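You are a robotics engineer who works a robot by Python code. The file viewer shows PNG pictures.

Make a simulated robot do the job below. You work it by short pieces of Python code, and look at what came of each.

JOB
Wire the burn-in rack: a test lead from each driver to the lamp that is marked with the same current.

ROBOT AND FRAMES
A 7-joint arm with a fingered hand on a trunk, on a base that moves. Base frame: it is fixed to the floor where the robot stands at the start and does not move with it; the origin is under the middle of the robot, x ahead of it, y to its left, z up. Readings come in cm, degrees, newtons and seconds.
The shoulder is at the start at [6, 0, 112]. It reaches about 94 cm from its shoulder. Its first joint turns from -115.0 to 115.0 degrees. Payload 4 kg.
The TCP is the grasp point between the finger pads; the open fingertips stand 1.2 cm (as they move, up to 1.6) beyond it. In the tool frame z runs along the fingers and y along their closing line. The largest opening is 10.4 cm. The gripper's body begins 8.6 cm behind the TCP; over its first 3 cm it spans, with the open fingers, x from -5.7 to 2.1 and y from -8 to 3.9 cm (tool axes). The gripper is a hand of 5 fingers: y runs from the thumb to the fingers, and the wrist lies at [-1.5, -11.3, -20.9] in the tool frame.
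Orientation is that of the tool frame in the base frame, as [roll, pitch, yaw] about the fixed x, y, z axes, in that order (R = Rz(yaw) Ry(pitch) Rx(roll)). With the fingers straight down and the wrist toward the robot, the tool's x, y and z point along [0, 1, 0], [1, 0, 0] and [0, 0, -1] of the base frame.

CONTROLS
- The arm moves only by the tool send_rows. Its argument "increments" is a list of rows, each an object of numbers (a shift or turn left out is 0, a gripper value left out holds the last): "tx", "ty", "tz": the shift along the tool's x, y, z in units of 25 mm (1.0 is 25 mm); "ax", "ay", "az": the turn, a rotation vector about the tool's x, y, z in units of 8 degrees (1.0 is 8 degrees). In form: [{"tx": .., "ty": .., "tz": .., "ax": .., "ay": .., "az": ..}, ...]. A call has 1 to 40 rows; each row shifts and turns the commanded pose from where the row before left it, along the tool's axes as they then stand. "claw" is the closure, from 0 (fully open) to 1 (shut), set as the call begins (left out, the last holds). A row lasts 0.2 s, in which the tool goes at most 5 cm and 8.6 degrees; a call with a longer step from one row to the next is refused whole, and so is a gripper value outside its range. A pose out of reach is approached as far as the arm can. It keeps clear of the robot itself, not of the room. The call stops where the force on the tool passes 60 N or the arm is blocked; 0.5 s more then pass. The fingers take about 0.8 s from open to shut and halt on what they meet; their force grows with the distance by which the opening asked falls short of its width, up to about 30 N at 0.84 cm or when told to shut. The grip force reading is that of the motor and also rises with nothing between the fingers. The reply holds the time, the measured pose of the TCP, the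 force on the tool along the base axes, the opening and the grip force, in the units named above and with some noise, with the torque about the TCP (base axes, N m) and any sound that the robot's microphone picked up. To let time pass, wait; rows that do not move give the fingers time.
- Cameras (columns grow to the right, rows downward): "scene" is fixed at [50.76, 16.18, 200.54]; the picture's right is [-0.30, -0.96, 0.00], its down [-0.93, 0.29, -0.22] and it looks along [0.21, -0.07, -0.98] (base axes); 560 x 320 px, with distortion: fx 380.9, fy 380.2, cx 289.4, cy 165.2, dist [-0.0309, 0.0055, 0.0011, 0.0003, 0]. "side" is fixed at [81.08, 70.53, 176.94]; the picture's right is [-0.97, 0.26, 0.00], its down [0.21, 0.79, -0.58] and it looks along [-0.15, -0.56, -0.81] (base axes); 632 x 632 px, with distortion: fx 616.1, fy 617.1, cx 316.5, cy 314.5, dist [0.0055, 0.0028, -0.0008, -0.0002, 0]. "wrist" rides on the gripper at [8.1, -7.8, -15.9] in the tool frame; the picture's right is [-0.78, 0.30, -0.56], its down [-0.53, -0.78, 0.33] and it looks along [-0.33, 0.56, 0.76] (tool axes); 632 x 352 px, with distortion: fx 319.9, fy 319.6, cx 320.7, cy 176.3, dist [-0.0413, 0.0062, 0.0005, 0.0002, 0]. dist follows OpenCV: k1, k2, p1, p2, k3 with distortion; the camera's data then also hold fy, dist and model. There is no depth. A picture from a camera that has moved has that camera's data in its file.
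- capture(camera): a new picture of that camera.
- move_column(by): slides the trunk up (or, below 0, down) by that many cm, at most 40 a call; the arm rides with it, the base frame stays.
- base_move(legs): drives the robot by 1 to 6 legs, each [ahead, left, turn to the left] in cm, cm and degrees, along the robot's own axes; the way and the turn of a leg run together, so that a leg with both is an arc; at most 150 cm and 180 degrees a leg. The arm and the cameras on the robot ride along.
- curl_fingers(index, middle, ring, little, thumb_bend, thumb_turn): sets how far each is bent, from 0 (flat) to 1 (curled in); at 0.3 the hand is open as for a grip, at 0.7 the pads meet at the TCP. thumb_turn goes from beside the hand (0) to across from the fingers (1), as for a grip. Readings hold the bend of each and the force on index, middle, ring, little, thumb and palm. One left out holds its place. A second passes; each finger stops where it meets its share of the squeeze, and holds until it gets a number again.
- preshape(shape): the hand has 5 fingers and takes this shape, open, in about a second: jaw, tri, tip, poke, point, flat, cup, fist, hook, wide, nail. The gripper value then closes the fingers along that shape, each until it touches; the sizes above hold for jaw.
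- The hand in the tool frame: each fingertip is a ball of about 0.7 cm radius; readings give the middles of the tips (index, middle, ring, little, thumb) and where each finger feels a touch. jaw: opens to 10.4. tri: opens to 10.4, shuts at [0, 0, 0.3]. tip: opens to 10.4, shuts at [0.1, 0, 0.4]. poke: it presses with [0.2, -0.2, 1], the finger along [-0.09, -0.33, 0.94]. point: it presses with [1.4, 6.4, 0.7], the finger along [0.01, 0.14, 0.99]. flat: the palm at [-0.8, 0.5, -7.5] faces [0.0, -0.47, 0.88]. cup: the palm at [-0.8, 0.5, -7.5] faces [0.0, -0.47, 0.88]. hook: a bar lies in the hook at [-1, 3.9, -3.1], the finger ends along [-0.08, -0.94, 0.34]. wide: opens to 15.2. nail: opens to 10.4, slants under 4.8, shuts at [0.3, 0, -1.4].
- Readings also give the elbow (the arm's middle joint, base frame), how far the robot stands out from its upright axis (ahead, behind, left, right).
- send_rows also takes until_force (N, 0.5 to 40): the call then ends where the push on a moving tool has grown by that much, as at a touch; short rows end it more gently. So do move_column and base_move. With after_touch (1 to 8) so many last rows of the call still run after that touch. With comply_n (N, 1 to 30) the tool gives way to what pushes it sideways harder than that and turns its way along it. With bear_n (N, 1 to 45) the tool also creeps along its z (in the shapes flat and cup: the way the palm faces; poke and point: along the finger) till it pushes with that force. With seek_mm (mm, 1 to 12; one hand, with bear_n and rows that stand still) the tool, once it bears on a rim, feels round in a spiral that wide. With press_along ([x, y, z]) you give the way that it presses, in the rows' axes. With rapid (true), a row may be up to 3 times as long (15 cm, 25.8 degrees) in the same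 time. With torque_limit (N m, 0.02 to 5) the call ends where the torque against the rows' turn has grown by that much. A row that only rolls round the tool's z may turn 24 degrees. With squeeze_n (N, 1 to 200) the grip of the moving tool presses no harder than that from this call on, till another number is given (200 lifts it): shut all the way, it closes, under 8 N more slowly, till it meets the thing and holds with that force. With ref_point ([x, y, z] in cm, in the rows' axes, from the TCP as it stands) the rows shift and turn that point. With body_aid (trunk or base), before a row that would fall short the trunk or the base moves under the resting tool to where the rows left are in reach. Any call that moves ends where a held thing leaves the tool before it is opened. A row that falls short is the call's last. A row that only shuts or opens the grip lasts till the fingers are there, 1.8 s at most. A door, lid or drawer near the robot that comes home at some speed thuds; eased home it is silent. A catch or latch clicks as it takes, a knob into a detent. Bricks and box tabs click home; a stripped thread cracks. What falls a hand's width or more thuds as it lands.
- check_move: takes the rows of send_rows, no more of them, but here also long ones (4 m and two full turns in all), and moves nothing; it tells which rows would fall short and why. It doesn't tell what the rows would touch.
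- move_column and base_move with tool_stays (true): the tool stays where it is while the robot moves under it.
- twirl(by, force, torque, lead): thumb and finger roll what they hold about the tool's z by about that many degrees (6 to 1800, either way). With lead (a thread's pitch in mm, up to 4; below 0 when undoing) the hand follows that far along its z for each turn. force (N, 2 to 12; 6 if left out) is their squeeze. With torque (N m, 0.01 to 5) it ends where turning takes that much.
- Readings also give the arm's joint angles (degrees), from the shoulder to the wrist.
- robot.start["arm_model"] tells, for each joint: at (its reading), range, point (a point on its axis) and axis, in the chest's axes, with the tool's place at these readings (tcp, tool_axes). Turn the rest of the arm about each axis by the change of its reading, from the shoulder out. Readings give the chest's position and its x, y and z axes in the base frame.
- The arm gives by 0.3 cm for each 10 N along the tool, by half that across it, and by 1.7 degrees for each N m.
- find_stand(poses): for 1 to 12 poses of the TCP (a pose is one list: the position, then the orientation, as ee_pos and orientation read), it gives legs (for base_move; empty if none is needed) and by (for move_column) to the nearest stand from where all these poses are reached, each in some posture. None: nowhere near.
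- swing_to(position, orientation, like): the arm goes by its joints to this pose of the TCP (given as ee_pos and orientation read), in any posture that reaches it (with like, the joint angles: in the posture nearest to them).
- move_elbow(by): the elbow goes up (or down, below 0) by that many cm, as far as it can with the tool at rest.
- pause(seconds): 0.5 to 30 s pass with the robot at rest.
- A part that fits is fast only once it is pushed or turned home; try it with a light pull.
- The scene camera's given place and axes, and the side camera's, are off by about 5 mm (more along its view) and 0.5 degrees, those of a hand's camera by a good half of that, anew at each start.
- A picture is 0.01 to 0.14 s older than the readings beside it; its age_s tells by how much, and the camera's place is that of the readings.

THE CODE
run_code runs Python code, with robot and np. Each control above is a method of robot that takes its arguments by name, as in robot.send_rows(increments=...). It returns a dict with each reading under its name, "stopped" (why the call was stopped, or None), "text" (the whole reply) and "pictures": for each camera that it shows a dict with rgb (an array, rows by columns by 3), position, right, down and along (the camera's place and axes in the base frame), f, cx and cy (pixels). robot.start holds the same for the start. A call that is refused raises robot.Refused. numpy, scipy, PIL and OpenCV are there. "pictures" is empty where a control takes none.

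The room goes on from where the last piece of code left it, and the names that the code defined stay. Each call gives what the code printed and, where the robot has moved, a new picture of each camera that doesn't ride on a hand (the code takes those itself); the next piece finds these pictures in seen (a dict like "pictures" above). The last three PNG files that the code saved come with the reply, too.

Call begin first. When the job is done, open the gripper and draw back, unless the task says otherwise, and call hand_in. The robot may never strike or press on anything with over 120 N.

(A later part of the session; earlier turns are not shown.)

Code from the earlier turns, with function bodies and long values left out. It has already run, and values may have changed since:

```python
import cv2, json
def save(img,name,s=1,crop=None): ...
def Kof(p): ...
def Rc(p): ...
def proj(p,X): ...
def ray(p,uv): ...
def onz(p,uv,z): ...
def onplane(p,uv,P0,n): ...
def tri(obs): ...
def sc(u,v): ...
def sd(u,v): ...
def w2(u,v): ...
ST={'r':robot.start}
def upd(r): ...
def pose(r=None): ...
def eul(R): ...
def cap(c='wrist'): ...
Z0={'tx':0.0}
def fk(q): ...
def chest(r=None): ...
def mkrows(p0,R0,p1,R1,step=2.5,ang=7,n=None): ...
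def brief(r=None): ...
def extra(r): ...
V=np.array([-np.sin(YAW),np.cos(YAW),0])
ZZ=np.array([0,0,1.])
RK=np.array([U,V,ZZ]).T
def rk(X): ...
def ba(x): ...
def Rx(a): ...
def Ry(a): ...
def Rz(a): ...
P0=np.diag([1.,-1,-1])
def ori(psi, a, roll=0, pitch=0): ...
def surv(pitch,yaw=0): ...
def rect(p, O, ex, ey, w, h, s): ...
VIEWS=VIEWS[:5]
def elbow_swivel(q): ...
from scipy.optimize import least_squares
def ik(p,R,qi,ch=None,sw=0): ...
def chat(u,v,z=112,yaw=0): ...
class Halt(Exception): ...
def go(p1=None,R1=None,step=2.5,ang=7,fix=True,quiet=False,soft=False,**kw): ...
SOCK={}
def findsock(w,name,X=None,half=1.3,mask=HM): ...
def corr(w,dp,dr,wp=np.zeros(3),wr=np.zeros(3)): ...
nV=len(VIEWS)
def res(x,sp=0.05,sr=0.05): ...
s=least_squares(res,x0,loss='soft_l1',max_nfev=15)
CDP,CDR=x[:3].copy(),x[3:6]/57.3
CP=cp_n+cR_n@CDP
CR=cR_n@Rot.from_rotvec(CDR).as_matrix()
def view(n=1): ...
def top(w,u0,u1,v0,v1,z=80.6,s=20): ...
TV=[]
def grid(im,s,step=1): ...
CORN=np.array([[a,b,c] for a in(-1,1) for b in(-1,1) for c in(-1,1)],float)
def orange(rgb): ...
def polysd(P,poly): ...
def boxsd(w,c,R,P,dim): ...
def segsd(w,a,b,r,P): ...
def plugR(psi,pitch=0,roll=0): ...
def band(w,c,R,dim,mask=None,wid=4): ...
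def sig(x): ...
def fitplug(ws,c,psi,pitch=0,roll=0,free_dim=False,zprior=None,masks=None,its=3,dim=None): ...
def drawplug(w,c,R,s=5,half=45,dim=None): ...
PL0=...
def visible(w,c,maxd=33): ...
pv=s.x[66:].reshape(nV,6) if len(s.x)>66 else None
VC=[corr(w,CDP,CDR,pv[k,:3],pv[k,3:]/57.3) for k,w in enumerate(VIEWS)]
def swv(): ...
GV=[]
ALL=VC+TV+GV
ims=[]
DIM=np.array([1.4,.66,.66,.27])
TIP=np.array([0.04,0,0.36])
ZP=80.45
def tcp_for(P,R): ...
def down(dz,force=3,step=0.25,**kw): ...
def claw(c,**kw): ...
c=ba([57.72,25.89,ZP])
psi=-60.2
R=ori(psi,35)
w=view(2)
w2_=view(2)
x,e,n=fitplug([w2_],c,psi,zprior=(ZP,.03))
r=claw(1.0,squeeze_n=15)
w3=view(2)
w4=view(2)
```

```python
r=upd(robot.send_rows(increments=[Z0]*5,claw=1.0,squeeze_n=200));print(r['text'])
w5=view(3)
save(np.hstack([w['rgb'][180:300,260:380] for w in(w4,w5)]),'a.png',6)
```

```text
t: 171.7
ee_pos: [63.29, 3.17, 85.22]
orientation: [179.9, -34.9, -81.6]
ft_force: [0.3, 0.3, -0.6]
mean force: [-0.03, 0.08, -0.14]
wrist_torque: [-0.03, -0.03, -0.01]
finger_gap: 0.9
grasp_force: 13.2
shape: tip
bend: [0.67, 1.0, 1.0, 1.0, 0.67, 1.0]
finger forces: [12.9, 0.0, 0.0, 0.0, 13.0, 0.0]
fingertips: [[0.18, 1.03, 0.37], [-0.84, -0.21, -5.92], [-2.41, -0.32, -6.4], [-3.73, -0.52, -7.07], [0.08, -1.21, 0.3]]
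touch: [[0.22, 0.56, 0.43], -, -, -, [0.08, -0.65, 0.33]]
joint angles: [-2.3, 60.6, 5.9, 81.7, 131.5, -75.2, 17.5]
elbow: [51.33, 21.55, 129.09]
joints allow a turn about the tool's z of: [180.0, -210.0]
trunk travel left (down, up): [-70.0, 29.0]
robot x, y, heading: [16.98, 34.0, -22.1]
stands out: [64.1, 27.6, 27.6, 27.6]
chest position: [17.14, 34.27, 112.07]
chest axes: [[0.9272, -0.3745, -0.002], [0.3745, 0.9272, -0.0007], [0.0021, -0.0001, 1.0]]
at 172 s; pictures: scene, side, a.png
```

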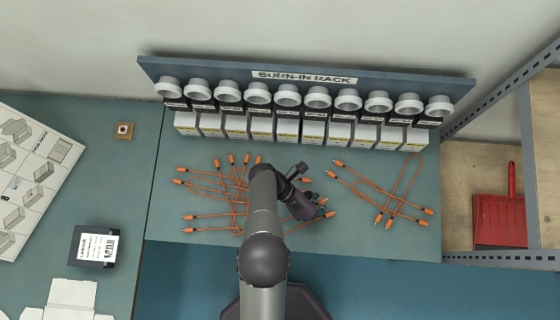

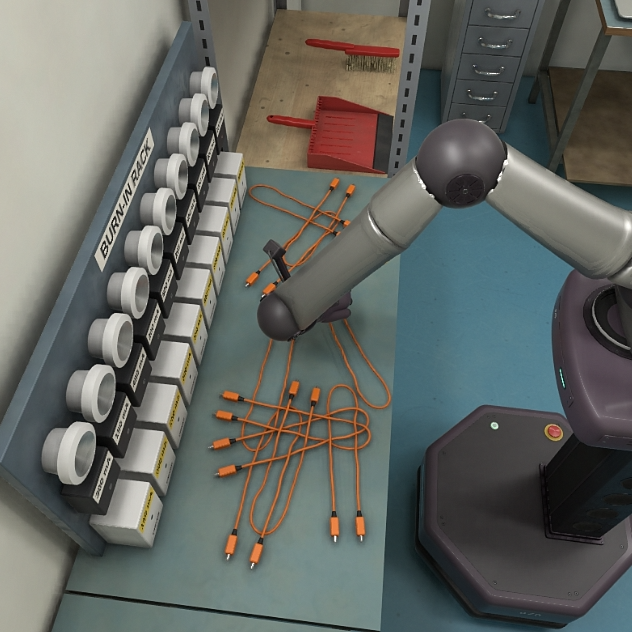

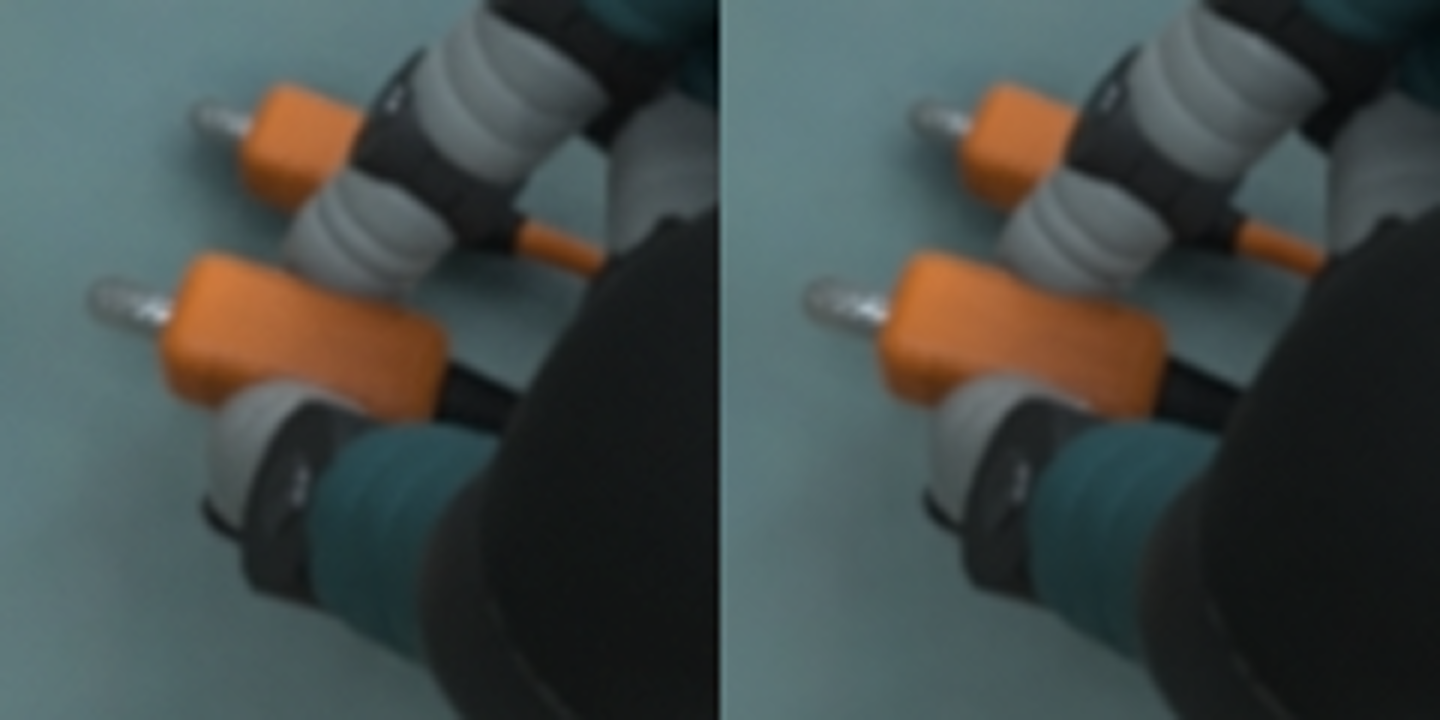

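```python
def toolcam(w):
    p=dict(w);p['position']=CP.copy();p['right'],p['down'],p['along']=CR.T;return p
TM=np.zeros((352,632),np.uint8)
cv2.fillPoly(TM,[np.array([(292,249),(296,243),(304,240),(313,241),(324,246),(334,247),(345,250),(345,235),(365,210),(420,210),(420,330),(290,300)])],1)
def PT(a): return Ry(-a)     # plug frame (d,y,w) in tool frame for tilt a
def inR(a,yaw,roll): return Ry(-a)@Rz(yaw)@Rx(roll)
def fithand(w,a0=35,off0=(0,-.05,.7),sd=(.5,.05,.15,6,2.,8),show=True,yaw0=0):
    p=toolcam(w);o=orange(w['rgb'])
    # x: offset in (d,y,w) of tilt a0 frame from TCP, tilt, yaw, roll
    x0=np.r_[off0,a0,yaw0,0.];x=x0.copy();B=PT(a0)
    for it in range(4):
        c=B@x[:3];R=inR(*x[3:])
        P=band(p,c,R,DIM,TM,wid=[7,4,3,3][it]);sg=[1.5,.8,.6,.6][it]
        def f(y):
            return np.r_[sig(boxsd(p,B@y[:3],inR(*y[3:]),P,DIM)/sg)-o[P[:,1],P[:,0]],(y-x0)/np.array(sd)*.35]
        s=least_squares(f,x,loss='soft_l1',f_scale=.3,x_scale=[.1,.1,.1,3,3,3],max_nfev=20);x=s.x
    c=B@x[:3];R=inR(*x[3:])
    return dict(x=x,c=c,R=R,tip=c+R[:,0]*2.4,rms=float(np.sqrt(np.mean(s.fun[:-6]**2))),im=drawplug(p,c,R,s=6,half=45))
ims=[]
for w in (w3,w4,w5):
    h=fithand(w,off0=(.2,-.05,.7));print(h['x'],h['rms'],h['tip']@PT(35));ims.append(h['im'])
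h=fithand(w5,off0=(.2,-.05,.7),sd=(1,1,1,20,20,20));print(h['x'],h['rms'],h['tip']@PT(35))
h=fithand(w2_,off0=(.2,-.05,.7),sd=(1,1,1,20,20,20));print(h['x'],h['rms'],h['tip']@PT(35))
save(np.hstack(ims),'a.png')
```

```text
[ 0.34 -0.05  0.64 36.91 -0.02 -4.86] 0.09411145192802924 [ 2.74 -0.05  0.72]
[ 0.39 -0.04  0.67 35.24  2.25 -5.29] 0.09036783097206715 [2.79 0.06 0.68]
[ 0.41 -0.04  0.64 34.61  1.28 -5.99] 0.10509721294582058 [2.81 0.02 0.62]
[  0.12  -0.89  -1.42  75.56  17.32 -17.29] 0.12027173267472045 [ 1.86 -0.17  0.07]
[ 0.27  0.1   0.51 40.75  2.64 -4.72] 0.07906066784160862 [2.66 0.21 0.75]
at 172 s; pictures: a.png
```

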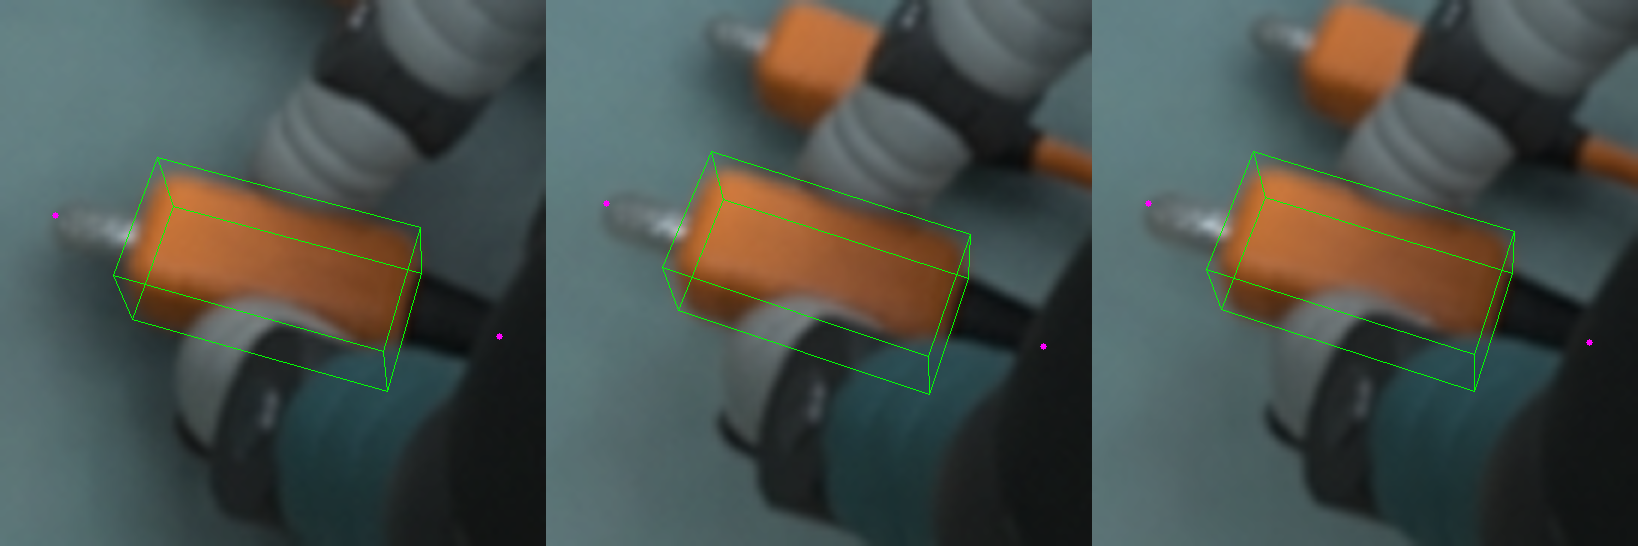

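```python
UN=np.array([np.cos(np.radians(-21.5)),np.sin(np.radians(-21.5)),0])
def orange(rgb):
    f=rgb.astype(np.float32); rb=f[...,0]-f[...,2]
    loc=cv2.dilate(cv2.GaussianBlur(rb,(0,0),.8),cv2.getStructuringElement(cv2.MORPH_ELLIPSE,(7,7)))
    lo=cv2.erode(cv2.GaussianBlur(rb,(0,0),.8),cv2.getStructuringElement(cv2.MORPH_ELLIPSE,(7,7)))
    lo=np.clip(lo,-35,0)
    return np.clip((rb-lo)/(np.clip(loc*.9,45,125)-lo),0,1)
def sockpose(name,h,stand,dv=0,dz=0,roll=0):
    x=h['x']
    R=Rz(0.1)@RK@P0@Rx(roll)@inR(x[3],x[4],0).T
    return SOCK[name]-UN*stand+V*dv+ZZ*dz-R@h['tip'],R
h=fithand(w5,off0=(.3,-.05,.7));print(h['x'],h['rms'],h['tip']@PT(35))
go(ba([62,30,88]),ori(-25,35),step=1.5,ang=5,quiet=True,fix=False)
p,R=sockpose('D5',h,4);go(p,R,step=1.5,ang=5,quiet=True);print(brief(),swv())
w=view(3);h=fithand(w,off0=(.3,-.05,.7));print(h['x'],h['rms'],h['tip']@PT(35))
p,R=sockpose('D5',h,1.2);go(p,R,step=1,quiet=True);print(brief(),swv())
w=view(3);h=fithand(w,off0=(.3,-.05,.7));print(h['x'],h['rms'],h['tip']@PT(35))
save(w,'w.png',2);save(h['im'],'a.png')
```

```text
[ 0.4  -0.05  0.65 34.08 -0.01 -3.83] 0.10298553817339287 [ 2.8  -0.05  0.61]
t177 p[79.23, 9.58, 85.41] o[179.6, -34.1, -21.0] F[-0.1, 0.5, 0.1] gap0.89 gf13.5 q[-10, 57, 5, 88, 96, -48, 2] stop:None 4.450728776673936
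[ 0.4  -0.04  0.66 32.62  1.68 -3.29] 0.09250474146900231 [2.8  0.03 0.56]
t179 p[81.87, 8.46, 85.37] o[-179.9, -32.3, -19.9] F[-0.3, 0.4, -0.7] gap0.83 gf13.6 q[-8, 60, 7, 82, 99, -48, -7] stop:None 6.122263515578933
[ 0.37 -0.05  0.65 33.44  0.91 -2.83] 0.09371556874011291 [ 2.77 -0.01  0.59]
at 179 s; pictures: scene, side, w.png, a.png
```

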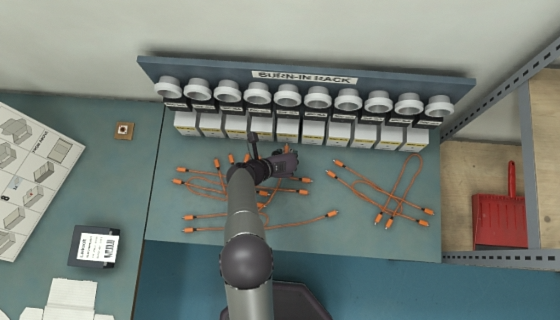

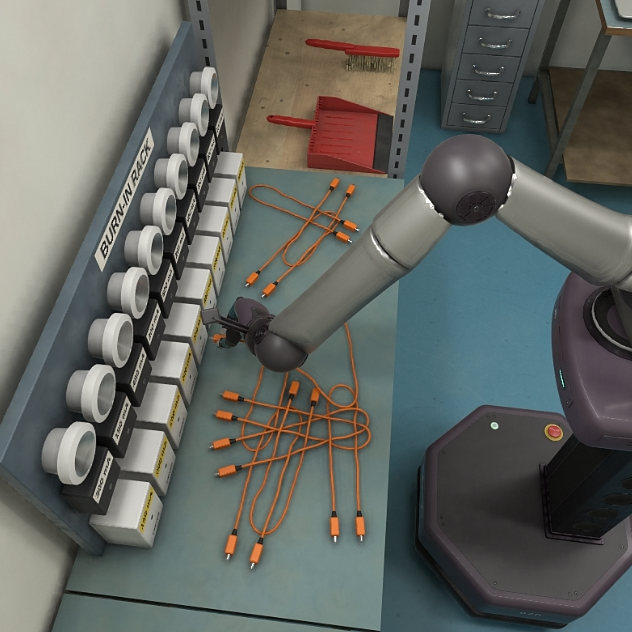

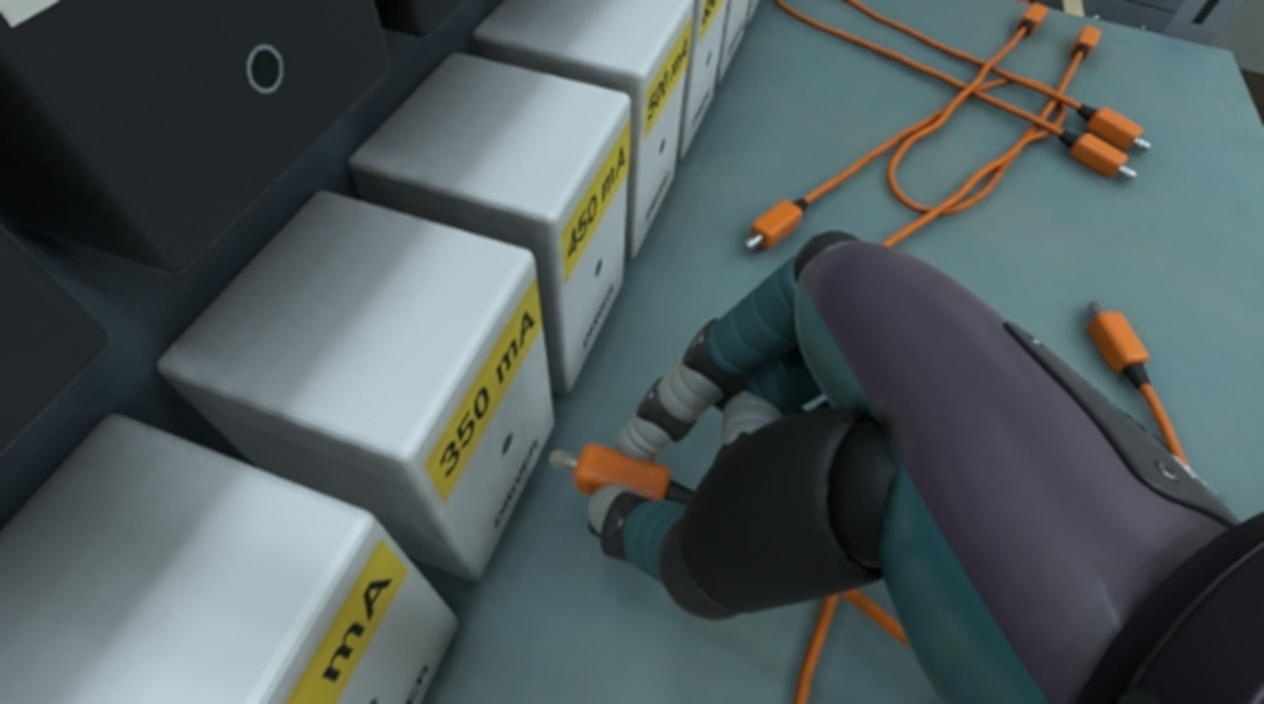

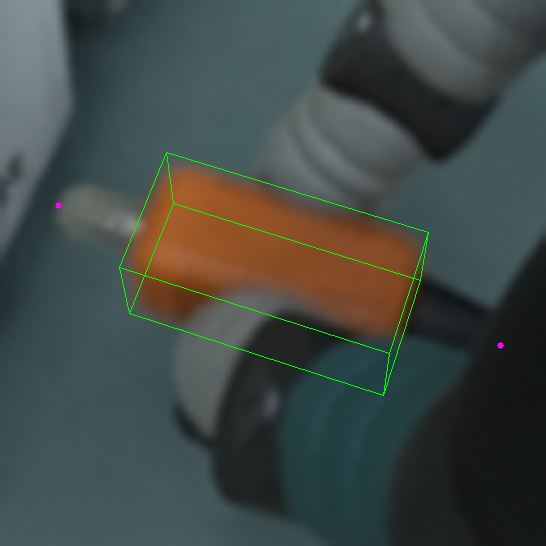

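```python
def findsock2(w,name,half=1.5):
    X=SOCK[name];d=X-w['position'];dist=np.linalg.norm(d)
    # template drawn in the picture itself
    uv=proj(w,X)[0];S=4;hw=14
    u0=np.round(uv).astype(int)
    g=w['rgb'].astype(np.float32).mean(2)
    im=cv2.resize(cv2.getRectSubPix(g,(2*hw+1,2*hw+1),(float(u0[0]),float(u0[1]))),None,fx=S,fy=S,interpolation=cv2.INTER_CUBIC)
    th=np.linspace(0,2*np.pi,40)
    def ell(r): return proj(w,X+r*(np.cos(th)[:,None]*V+np.sin(th)[:,None]*ZZ))-uv
    e=ell(.43);n=int((np.abs(e).max()+2)*S)
    if n>hw*S-8: n=hw*S-8
    t=np.full((2*n+1,2*n+1),1. if name[0]=='D' else .3,np.float32)
    cv2.fillPoly(t,[((ell(.38)*S+n)*16).round().astype(np.int32)],1. if name[0]=='L' else .9,cv2.LINE_8,4)
    cv2.fillPoly(t,[((ell(.29)*S+n)*16).round().astype(np.int32)],0. if name[0]=='D' else .2,cv2.LINE_8,4)
    t=cv2.GaussianBlur(t,(0,0),.8*S)
    m=cv2.matchTemplate(im,t,cv2.TM_CCOEFF_NORMED);_,mx,_,(a,b)=cv2.minMaxLoc(m)
    return np.array([a+n+.5,b+n+.5])/S-.5+u0-hw,mx,uv
def aim(w,h,name,show=True):
    # socket and pin in the tool frame of this picture; returns wanted shift (base frame)
    uv,mx,uvp=findsock2(w,name)
    tc=toolcam(w)
    St=(SOCK[name]-w['tp'])@w['tR']
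    St2=(SOCK[name]-w['position'])@Rc(w).T@CR.T+CP
    St=(St+St2)/2
    if mx>.7:
        d=ray(tc,uv);St=CP+d*((St-CP)@d)
    e=w['tR']@(St-h['tip'])
    im=None
    if show:
        s=6;c0=np.array([285,228]);hw=np.array([55,35])
        im=cv2.resize(w['rgb'][c0[1]-hw[1]:c0[1]+hw[1],c0[0]-hw[0]:c0[0]+hw[0]],None,fx=s,fy=s,interpolation=cv2.INTER_CUBIC)
        T=lambda q:tuple(int(k) for k in((np.array(q)-c0+hw+.5)*s-.5).round())
        cv2.circle(im,T(uv),3,(255,0,0),-1);cv2.circle(im,T(uvp),3,(0,0,255),1)
        a,b=proj(tc,[h['tip'],h['tip']+w['tR'].T@UN*(e@UN)])
        cv2.circle(im,T(a),3,(255,0,255),-1);cv2.circle(im,T(b),4,(0,255,0),1)
        q=proj(tc,h['c']+(CORN*DIM[:3])@h['R'].T)
        for i in range(8):
            for j in range(i):
                if np.abs(CORN[i]-CORN[j]).sum()==2: cv2.line(im,T(q[i]),T(q[j]),(0,255,0),1)
    return rk(e),mx,uv-uvp,im
e,mx,duv,im=aim(w,h,'D5');print(e,mx,duv)
def shift(d,step=.25,**kw):
    p,R=pose(); return upd(robot.send_rows(increments=mkrows(p,R,p+np.array(d),R,step=step),**kw))
def tipnow(h,name): 
    p,R=pose(); return rk(p+R@h['tip']-SOCK[name])
if np.hypot(e[1],e[2])>.06: shift(V*e[1]+ZZ*e[2])
print(tipnow(h,'D5'))
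r=shift(UN*(e[0]+1.2),step=.15,until_force=4);print(r['text']);print(tipnow(h,'D5'))
w=view(3);h2=fithand(w,off0=(.3,-.05,.7));print(h2['x'],ST['r']['mean force'])
save(np.hstack([im,aim(w,h2,'D5')[3]]),'a.png')
```

```text
[1.4  0.1  0.09] 0.9549254775047302 [-4.51  1.87]
[-1.19 -0.06 -0.02]
t: 183.3
ee_pos: [83.45, 8.03, 85.44]
orientation: [179.8, -32.2, -19.6]
ft_force: [-1.1, 2.6, -2.5]
wrist_torque: [0.04, 0.0, 0.01]
finger_gap: 0.76
grasp_force: 20.7
shape: tip
bend: [0.67, 1.0, 1.0, 1.0, 0.67, 1.0]
finger forces: [18.8, 0.1, 0.0, 0.0, 19.9, 0.0]
fingertips: [[0.17, 1.0, 0.46], [-0.84, -0.21, -5.92], [-2.41, -0.32, -6.4], [-3.73, -0.52, -7.07], [0.44, -1.1, 0.32]]
touch: [[0.05, 0.65, 0.41], -, -, -, [0.34, -0.78, 0.36]]
joint angles: [-7.4, 61.4, 7.7, 77.8, 100.6, -48.5, -10.4]
elbow: [51.96, 24.22, 128.64]
joints allow a turn about the tool's z of: [250.0, -360.0]
trunk travel left (down, up): [-69.9, 29.1]
robot x, y, heading: [16.97, 34.0, -22.1]
stands out: [73.0, 27.6, 27.6, 27.6]
chest position: [17.01, 34.21, 111.92]
chest axes: [[0.9273, -0.3744, -0.002], [0.3744, 0.9273, -0.001], [0.0022, 0.0002, 1.0]]
stopped in row 14: the force on the tool changed by as much as was asked; the commanded pose now lies on the row's line, as far along as the tool got
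[0.45 0.07 0.04]
[ 0.44 -0.01  0.7  34.96  2.53 -0.53] [-0.95, 2.22, -1.65]
at 184 s; pictures: scene, side, a.png
```

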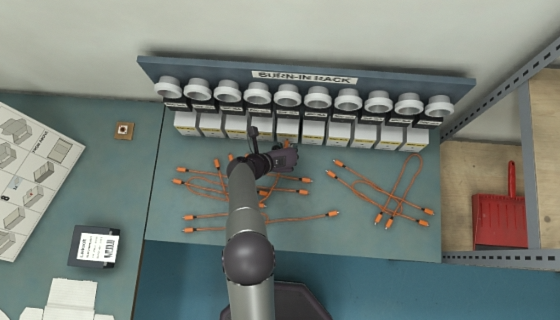

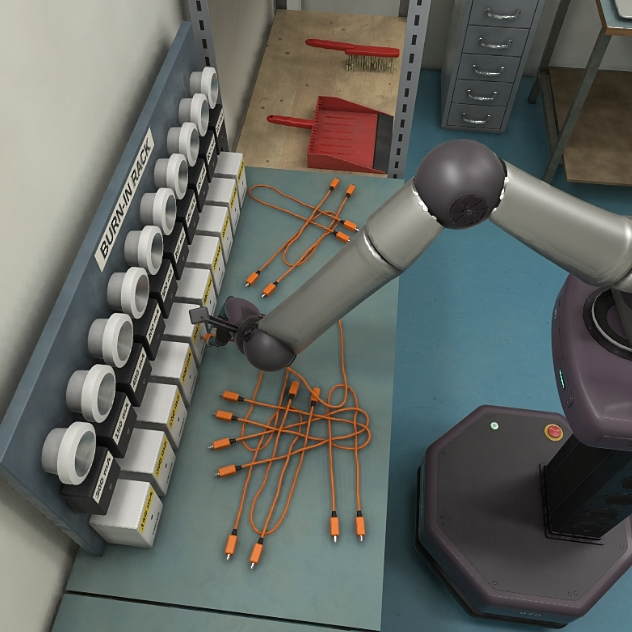

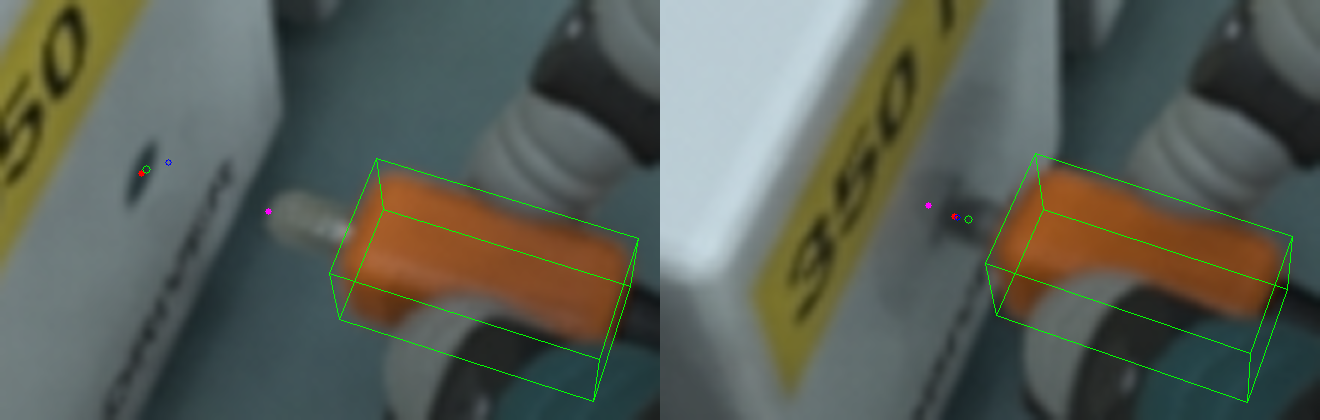

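```python
def Fm():
    r=upd(robot.pause(seconds=0.6)); return rk(r['mean force'])
for k in range(5):
    F=Fm()
    lat=np.clip(F[1:]*0.025,-.1,.1)
    r=shift(UN*.2+V*lat[0]+ZZ*lat[1],step=.1,until_force=8)
    print('F',F,'->',rk(r['ft_force']),'tip',tipnow(h,'D5'),r['grasp_force'],extra(r))
    if rk(r['ft_force'])[0]<-12: break
print(Fm())
w=view(3);h2=fithand(w,off0=(.3,-.05,.7));print(h2['x'],ST['r']['mean force'])
save(aim(w,h2,'D5')[3],'a.png')
```

```text
F [-0.91  2.4  -1.47] -> [-1.86 -0.74  0.5 ] tip [ 0.7   0.09 -0.22] 29.4 touch: [[0.05, 0.69, 0.37], -, -, -, [0.24, -0.6, 0.33]]
F [-2.38  0.04 -0.73] -> [-3.37 -2.09 -0.4 ] tip [ 0.66 -0.03 -0.07] 29.9 touch: [[0.18, 0.69, 0.4], -, -, -, [-0.06, -0.56, 0.17]]
F [-2.17 -2.91 -0.53] -> [-4.84 -2.99  1.  ] tip [ 0.82 -0.12 -0.02] 29.7 touch: [[0.17, 0.71, 0.37], -, -, -, [-0.05, -0.49, 0.16]]
F [-5.26 -1.98  0.76] -> [-6.75 -2.24  1.8 ] tip [ 0.84 -0.3  -0.02] 30.4 touch: [[0.13, 0.68, 0.41], -, -, -, [0.0, -0.51, 0.21]]
F [-7.73 -1.21  0.93] -> [-12.59  -0.79   1.5 ] tip [ 0.91 -0.14 -0.16] 30.3 touch: [[0.09, 0.74, 0.45], -, -, -, [-0.06, -0.46, 0.18]]
[-12.43  -1.3    1.81]
[ 0.08 -0.03  0.57 40.11 -5.75 -1.57] [-12.07, 3.57, 2.02]
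at 193 s; pictures: scene, side, a.png
```

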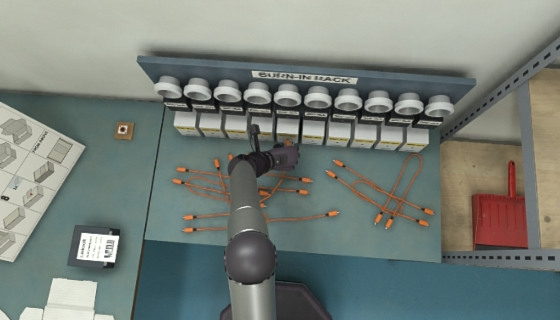

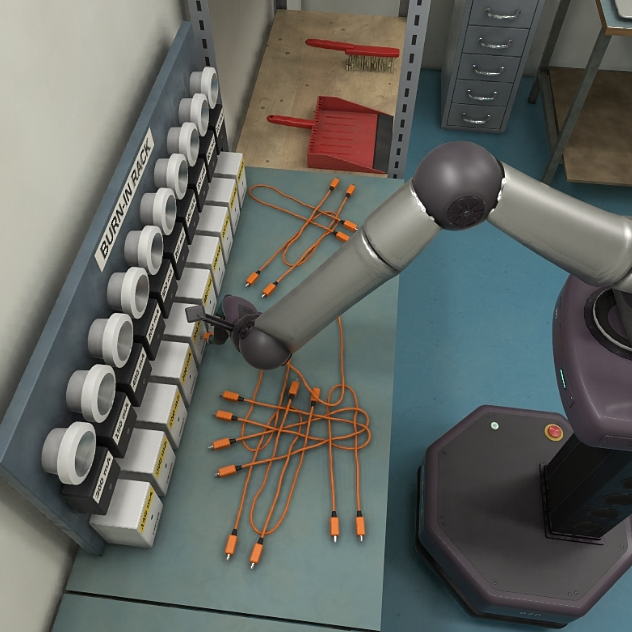

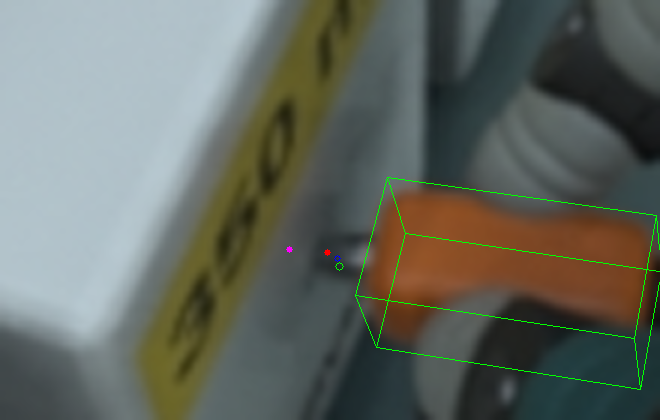

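```python
def plugerr(w,h,name):
    c=w['tp']+w['tR']@h['c'];d=rk(w['tR']@h['R'][:,0])
    return 'centre',rk(c-SOCK[name]),'yaw %.1f pitch %.1f'%(np.degrees(np.arctan2(d[1],d[0])),np.degrees(np.arcsin(d[2])))
print(plugerr(w,h2,'D5'),ST['r']['fingertips'][0],ST['r']['fingertips'][4])
ims=[]
r=shift(-UN*.3+V*.2+ZZ*.05,step=.1);F=Fm()
w=view(3);h2=fithand(w,off0=(.3,-.05,.7),sd=(.5,.1,.15,6,5,8));print(F,h2['x'],plugerr(w,h2,'D5'),tipnow(h,'D5'),w['tips'][[0,4]]);ims.append(aim(w,h2,'D5')[3])
for k in range(3):
    r=shift(UN*.25,step=.1);F=Fm();print(extra(r))
    w=view(3);h2=fithand(w,off0=(.3,-.05,.7),sd=(.5,.1,.15,6,5,8));print(F,h2['x'],plugerr(w,h2,'D5'),tipnow(h,'D5'),w['tips'][[0,4]]);ims.append(aim(w,h2,'D5')[3])
save(np.vstack([np.hstack(ims[:2]),np.hstack(ims[2:])]),'a.png')
```

```text
('centre', array([-1.78, -0.2 ,  0.  ]), 'yaw 7.3 pitch -8.1') [0.08, 1.11, 0.4] [-0.04, -1.01, 0.25]
[-7.19 -1.8  -0.63] [ 0.24  0.01  0.63 38.72 -1.29 -2.28] ('centre', array([-1.84, -0.22, -0.07]), 'yaw 2.9 pitch -6.6') [ 0.69 -0.13 -0.16] [[ 0.08  1.11  0.4 ]
 [ 0.09 -1.08  0.21]]
touch: [[0.07, 0.67, 0.35], -, -, -, [0.1, -0.59, 0.19]]
[-12.46  -2.71   1.18] [ 0.17  0.03  0.66 39.48 -1.98 -3.19] ('centre', array([-1.69, -0.1 ,  0.11]), 'yaw 3.4 pitch -7.5') [0.91 0.01 0.04] [[ 0.08  1.11  0.4 ]
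 [ 0.09 -1.08  0.21]]
touch: [[0.11, 0.66, 0.43], -, -, -, [0.07, -0.66, 0.29]]
[-14.85  -2.83   1.39] [ 0.14  0.02  0.67 40.19 -2.18 -3.09] ('centre', array([-1.73, -0.18,  0.01]), 'yaw 3.6 pitch -8.3') [ 0.91 -0.09 -0.05] [[ 0.08  1.11  0.4 ]
 [ 0.18 -1.    0.23]]
touch: [[-0.02, 0.85, 0.3], -, -, -, [-0.41, -0.34, 0.1]]
[-13.42  -3.67   1.78] [ -0.25   0.09   0.64  38.74 -10.29   2.28] ('centre', array([-1.68, -0.29,  0.15]), 'yaw 11.8 pitch -6.8') [ 1.34 -0.12  0.03] [[ 0.13  1.2   0.35]
 [-0.36 -0.85  0.08]]
at 201 s; pictures: scene, side, a.png
```

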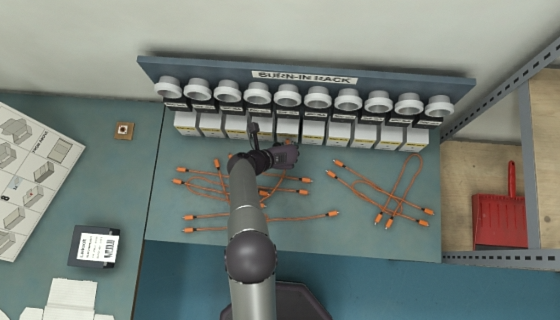

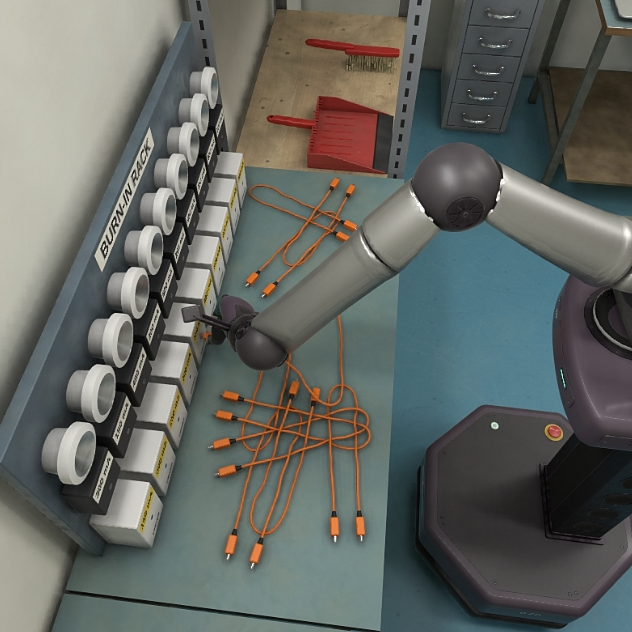

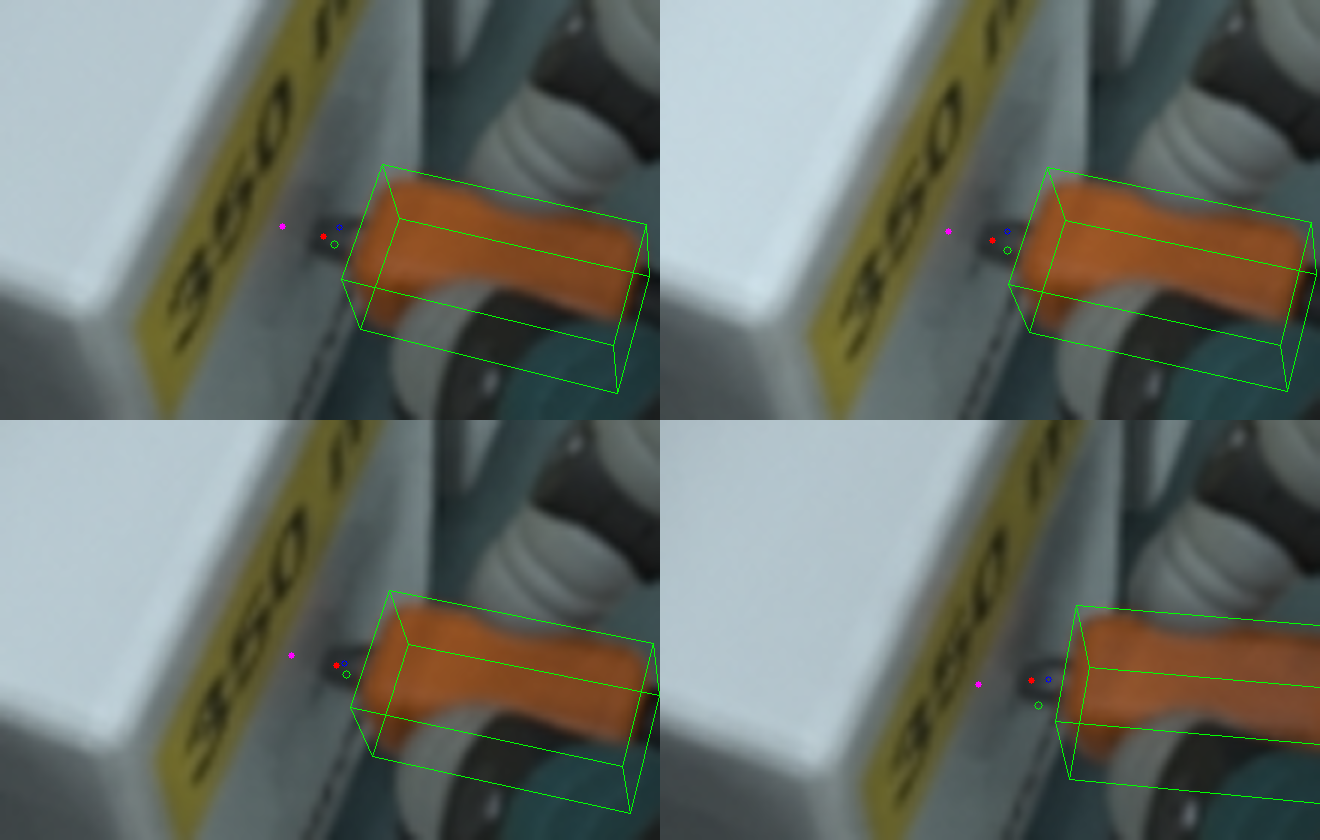

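```python
for k in range(4):
    r=shift(-UN*.25+V*.02,step=.12);F=Fm();print(F,tipnow(h,'D5'),ST['r']['fingertips'][4],extra(r))
    if F[0]>-1: break
w=view(3);h2=fithand(w,off0=(.3,-.05,.7),sd=(.5,.1,.15,6,5,8));print(F,h2['x'],plugerr(w,h2,'D5'));im1=aim(w,h2,'D5')[3]
claw(.74)
w=view(3);h2=fithand(w,off0=(.3,-.05,.7),sd=(.5,.3,.3,6,5,8));print(F,h2['x'],plugerr(w,h2,'D5'));im2=aim(w,h2,'D5')[3]
save(np.hstack([im1,im2]),'a.png')
go(pose()[0]+ZZ*2.5-UN*2,step=1,fix=False)
go(ba([69,33,87]),ori(40,40),step=1.5)
w=view(3);save(w,'w.png',2);WA=w
```

```text
[-12.66  -3.24   2.51] [1.24 0.1  0.13] [-0.31, -0.91, 0.22] touch: [[0.01, 0.86, 0.47], -, -, -, [-0.26, -0.42, 0.25]]
[-9.72 -1.    1.91] [ 1.1  -0.04 -0.07] [-0.11, -0.89, 0.17] touch: [[0.13, 0.81, 0.4], -, -, -, [-0.16, -0.54, 0.19]]
[-6.56 -1.6  -0.65] [ 1.07  0.21 -0.01] [0.2, -0.9, 0.23] touch: [[0.14, 0.78, 0.42], -, -, -, [0.17, -0.55, 0.18]]
[-0.08 -1.69 -2.58] [ 0.82  0.34 -0.1 ] [0.39, -0.81, 0.23] touch: [[0.1, 0.81, 0.5], -, -, -, [0.25, -0.56, 0.16]]
[-0.08 -1.69 -2.58] [ 0.16  0.12  0.72 33.4   2.77 -4.49] ('centre', array([-1.78,  0.12, -0.1 ]), 'yaw -0.9 pitch -1.1')
[-0.08 -1.69 -2.58] [ 0.14  0.18  0.82 36.11  4.66  4.32] ('centre', array([-1.77,  0.06, -0.08]), 'yaw -2.8 pitch -3.8')
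at 214 s; pictures: scene, side, a.png, w.png
```

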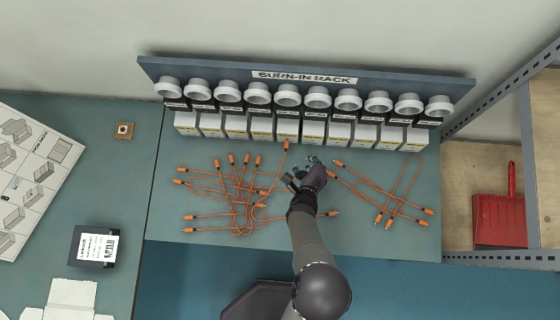

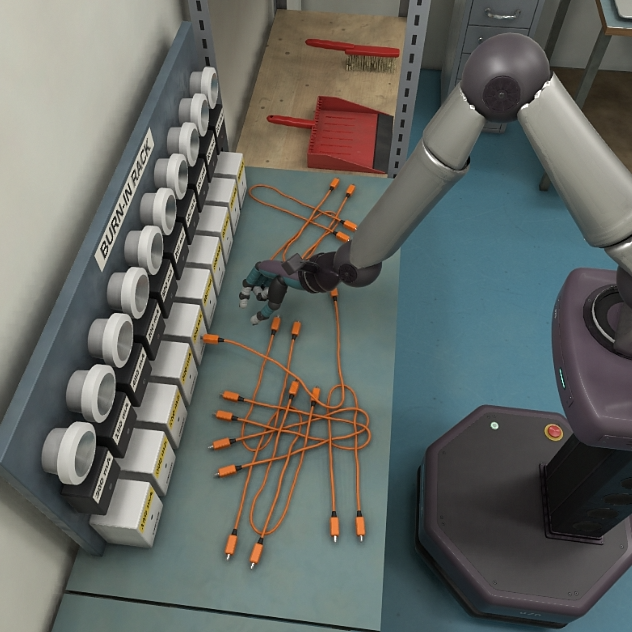

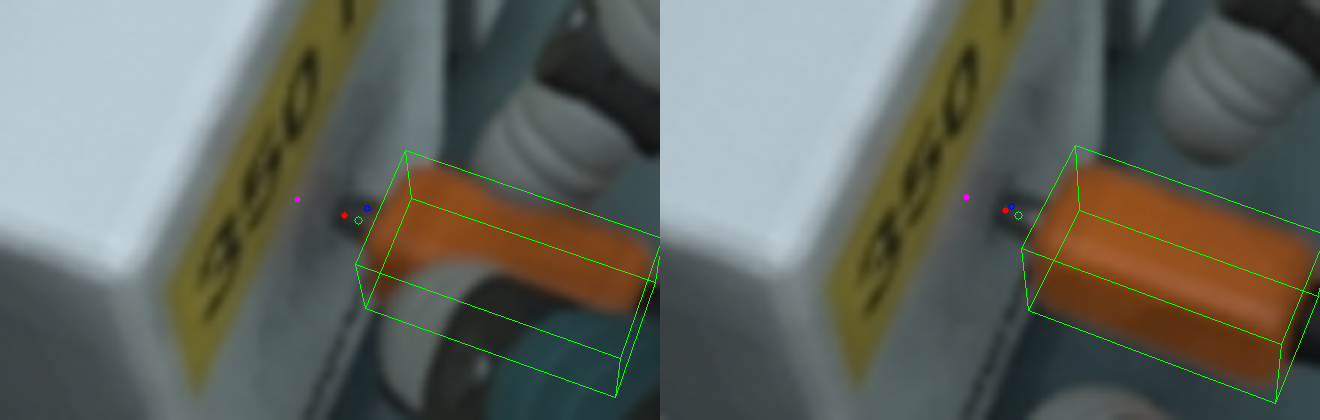

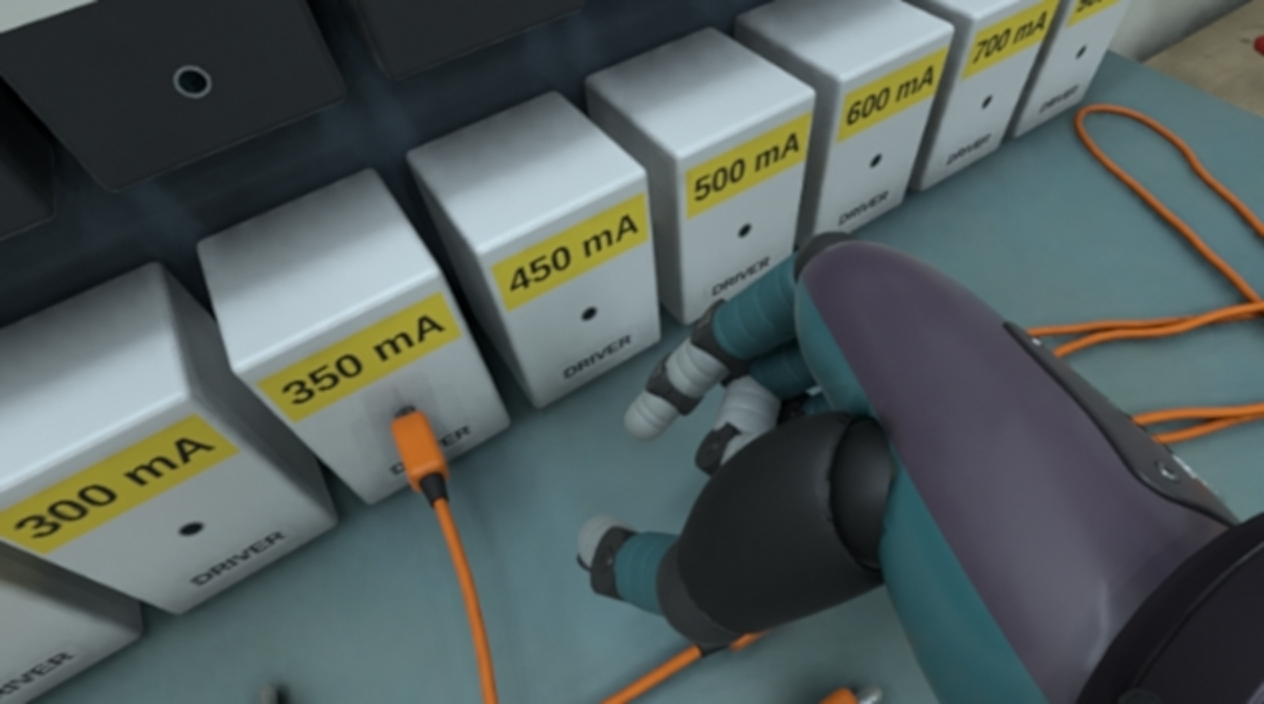

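```python
A=55
R=Rz(.1)@ori(0,A);c=SOCK['D5']-UN*1.78
go(tcp_for(c-UN*2+ZZ*3,R),R,step=1.5);print(brief(),swv())
go(tcp_for(c-UN*.15,R),R,step=.7);print(brief())
w=view(3);h0=fithand(w,a0=A,off0=(.4,0,.2),sd=(.5,.3,.3,6,5,8));print(h0['x'],plugerr(w,h0,'D5'))
ims=[aim(w,h0,'D5')[3]]
r=upd(robot.send_rows(increments=[Z0]*10,claw=1.0));print(brief(),extra(r),Fm())
def look(A,name,off0=(.4,0,.2)):
    w=view(3);h=fithand(w,a0=A,off0=off0,sd=(.5,.1,.2,6,5,8))
    print('F',rk(ST['r']['mean force']),'gf',ST['r']['grasp_force'],h['x'],*plugerr(w,h,name),'thumb',w['tips'][4],'tcp',rk(w['tp']-SOCK[name]))
    ims.append(aim(w,h,name)[3]);return w,h
w,h=look(A,'D5')
for k in range(2):
    r=shift(-UN*.15,step=.08);w,h=look(A,'D5')
save(np.vstack([np.hstack(ims[:2]),np.hstack(ims[2:])]),'a.png')
```

```text
t216 p[81.81, 8.48, 87.85] o[179.6, -54.9, -21.2] F[-1.1, 0.5, -0.5] gap2.47 gf0.0 q[-3, 61, 16, 91, 67, -60, 32] stop:None 14.511452057027794
t219 p[83.46, 7.91, 84.82] o[-179.7, -55.3, -21.4] F[-0.2, 0.3, 0.8] gap2.47 gf0.1 q[-3, 67, 15, 86, 65, -59, 32] stop:None
[ 0.59 -0.17  0.51 56.22  3.44  6.86] ('centre', array([-1.65,  0.01, -0.37]), 'yaw -3.0 pitch -0.9')
t223 p[83.29, 7.83, 84.86] o[-179.7, -55.4, -21.5] F[0.19, -1.32, 0.08] gap0.30 gf30.3 q[-3, 67, 15, 86, 65, -59, 32] stop:None touch: [[0.13, 0.59, 0.37], -, -, -, [-0.09, -0.85, 0.33]] [ 0.95 -1.77  0.17]
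F [ 1.1  -1.66 -0.1 ] gf 30.2 [ 0.54 -0.07  0.58 53.68 -0.38 -0.24] centre [-1.82 -0.2  -0.39] yaw 0.7 pitch 1.7 thumb [ 0.02 -1.18  0.34] tcp [-2.37 -0.27  0.18]
F [ 2.09 -1.58 -0.13] gf 30.4 [ 0.56 -0.07  0.58 53.92 -0.23 -0.57] centre [-1.82 -0.19 -0.39] yaw 0.6 pitch 1.5 thumb [ 0.02 -1.18  0.34] tcp [-2.38 -0.26  0.18]
F [-0.13 -1.84 -0.19] gf 29.9 [ 0.56 -0.07  0.57 53.85  0.09  0.45] centre [-1.98 -0.08 -0.47] yaw 0.2 pitch 1.4 thumb [ 0.02 -1.18  0.34] tcp [-2.54 -0.15  0.09]
at 226 s; pictures: scene, side, a.png
```

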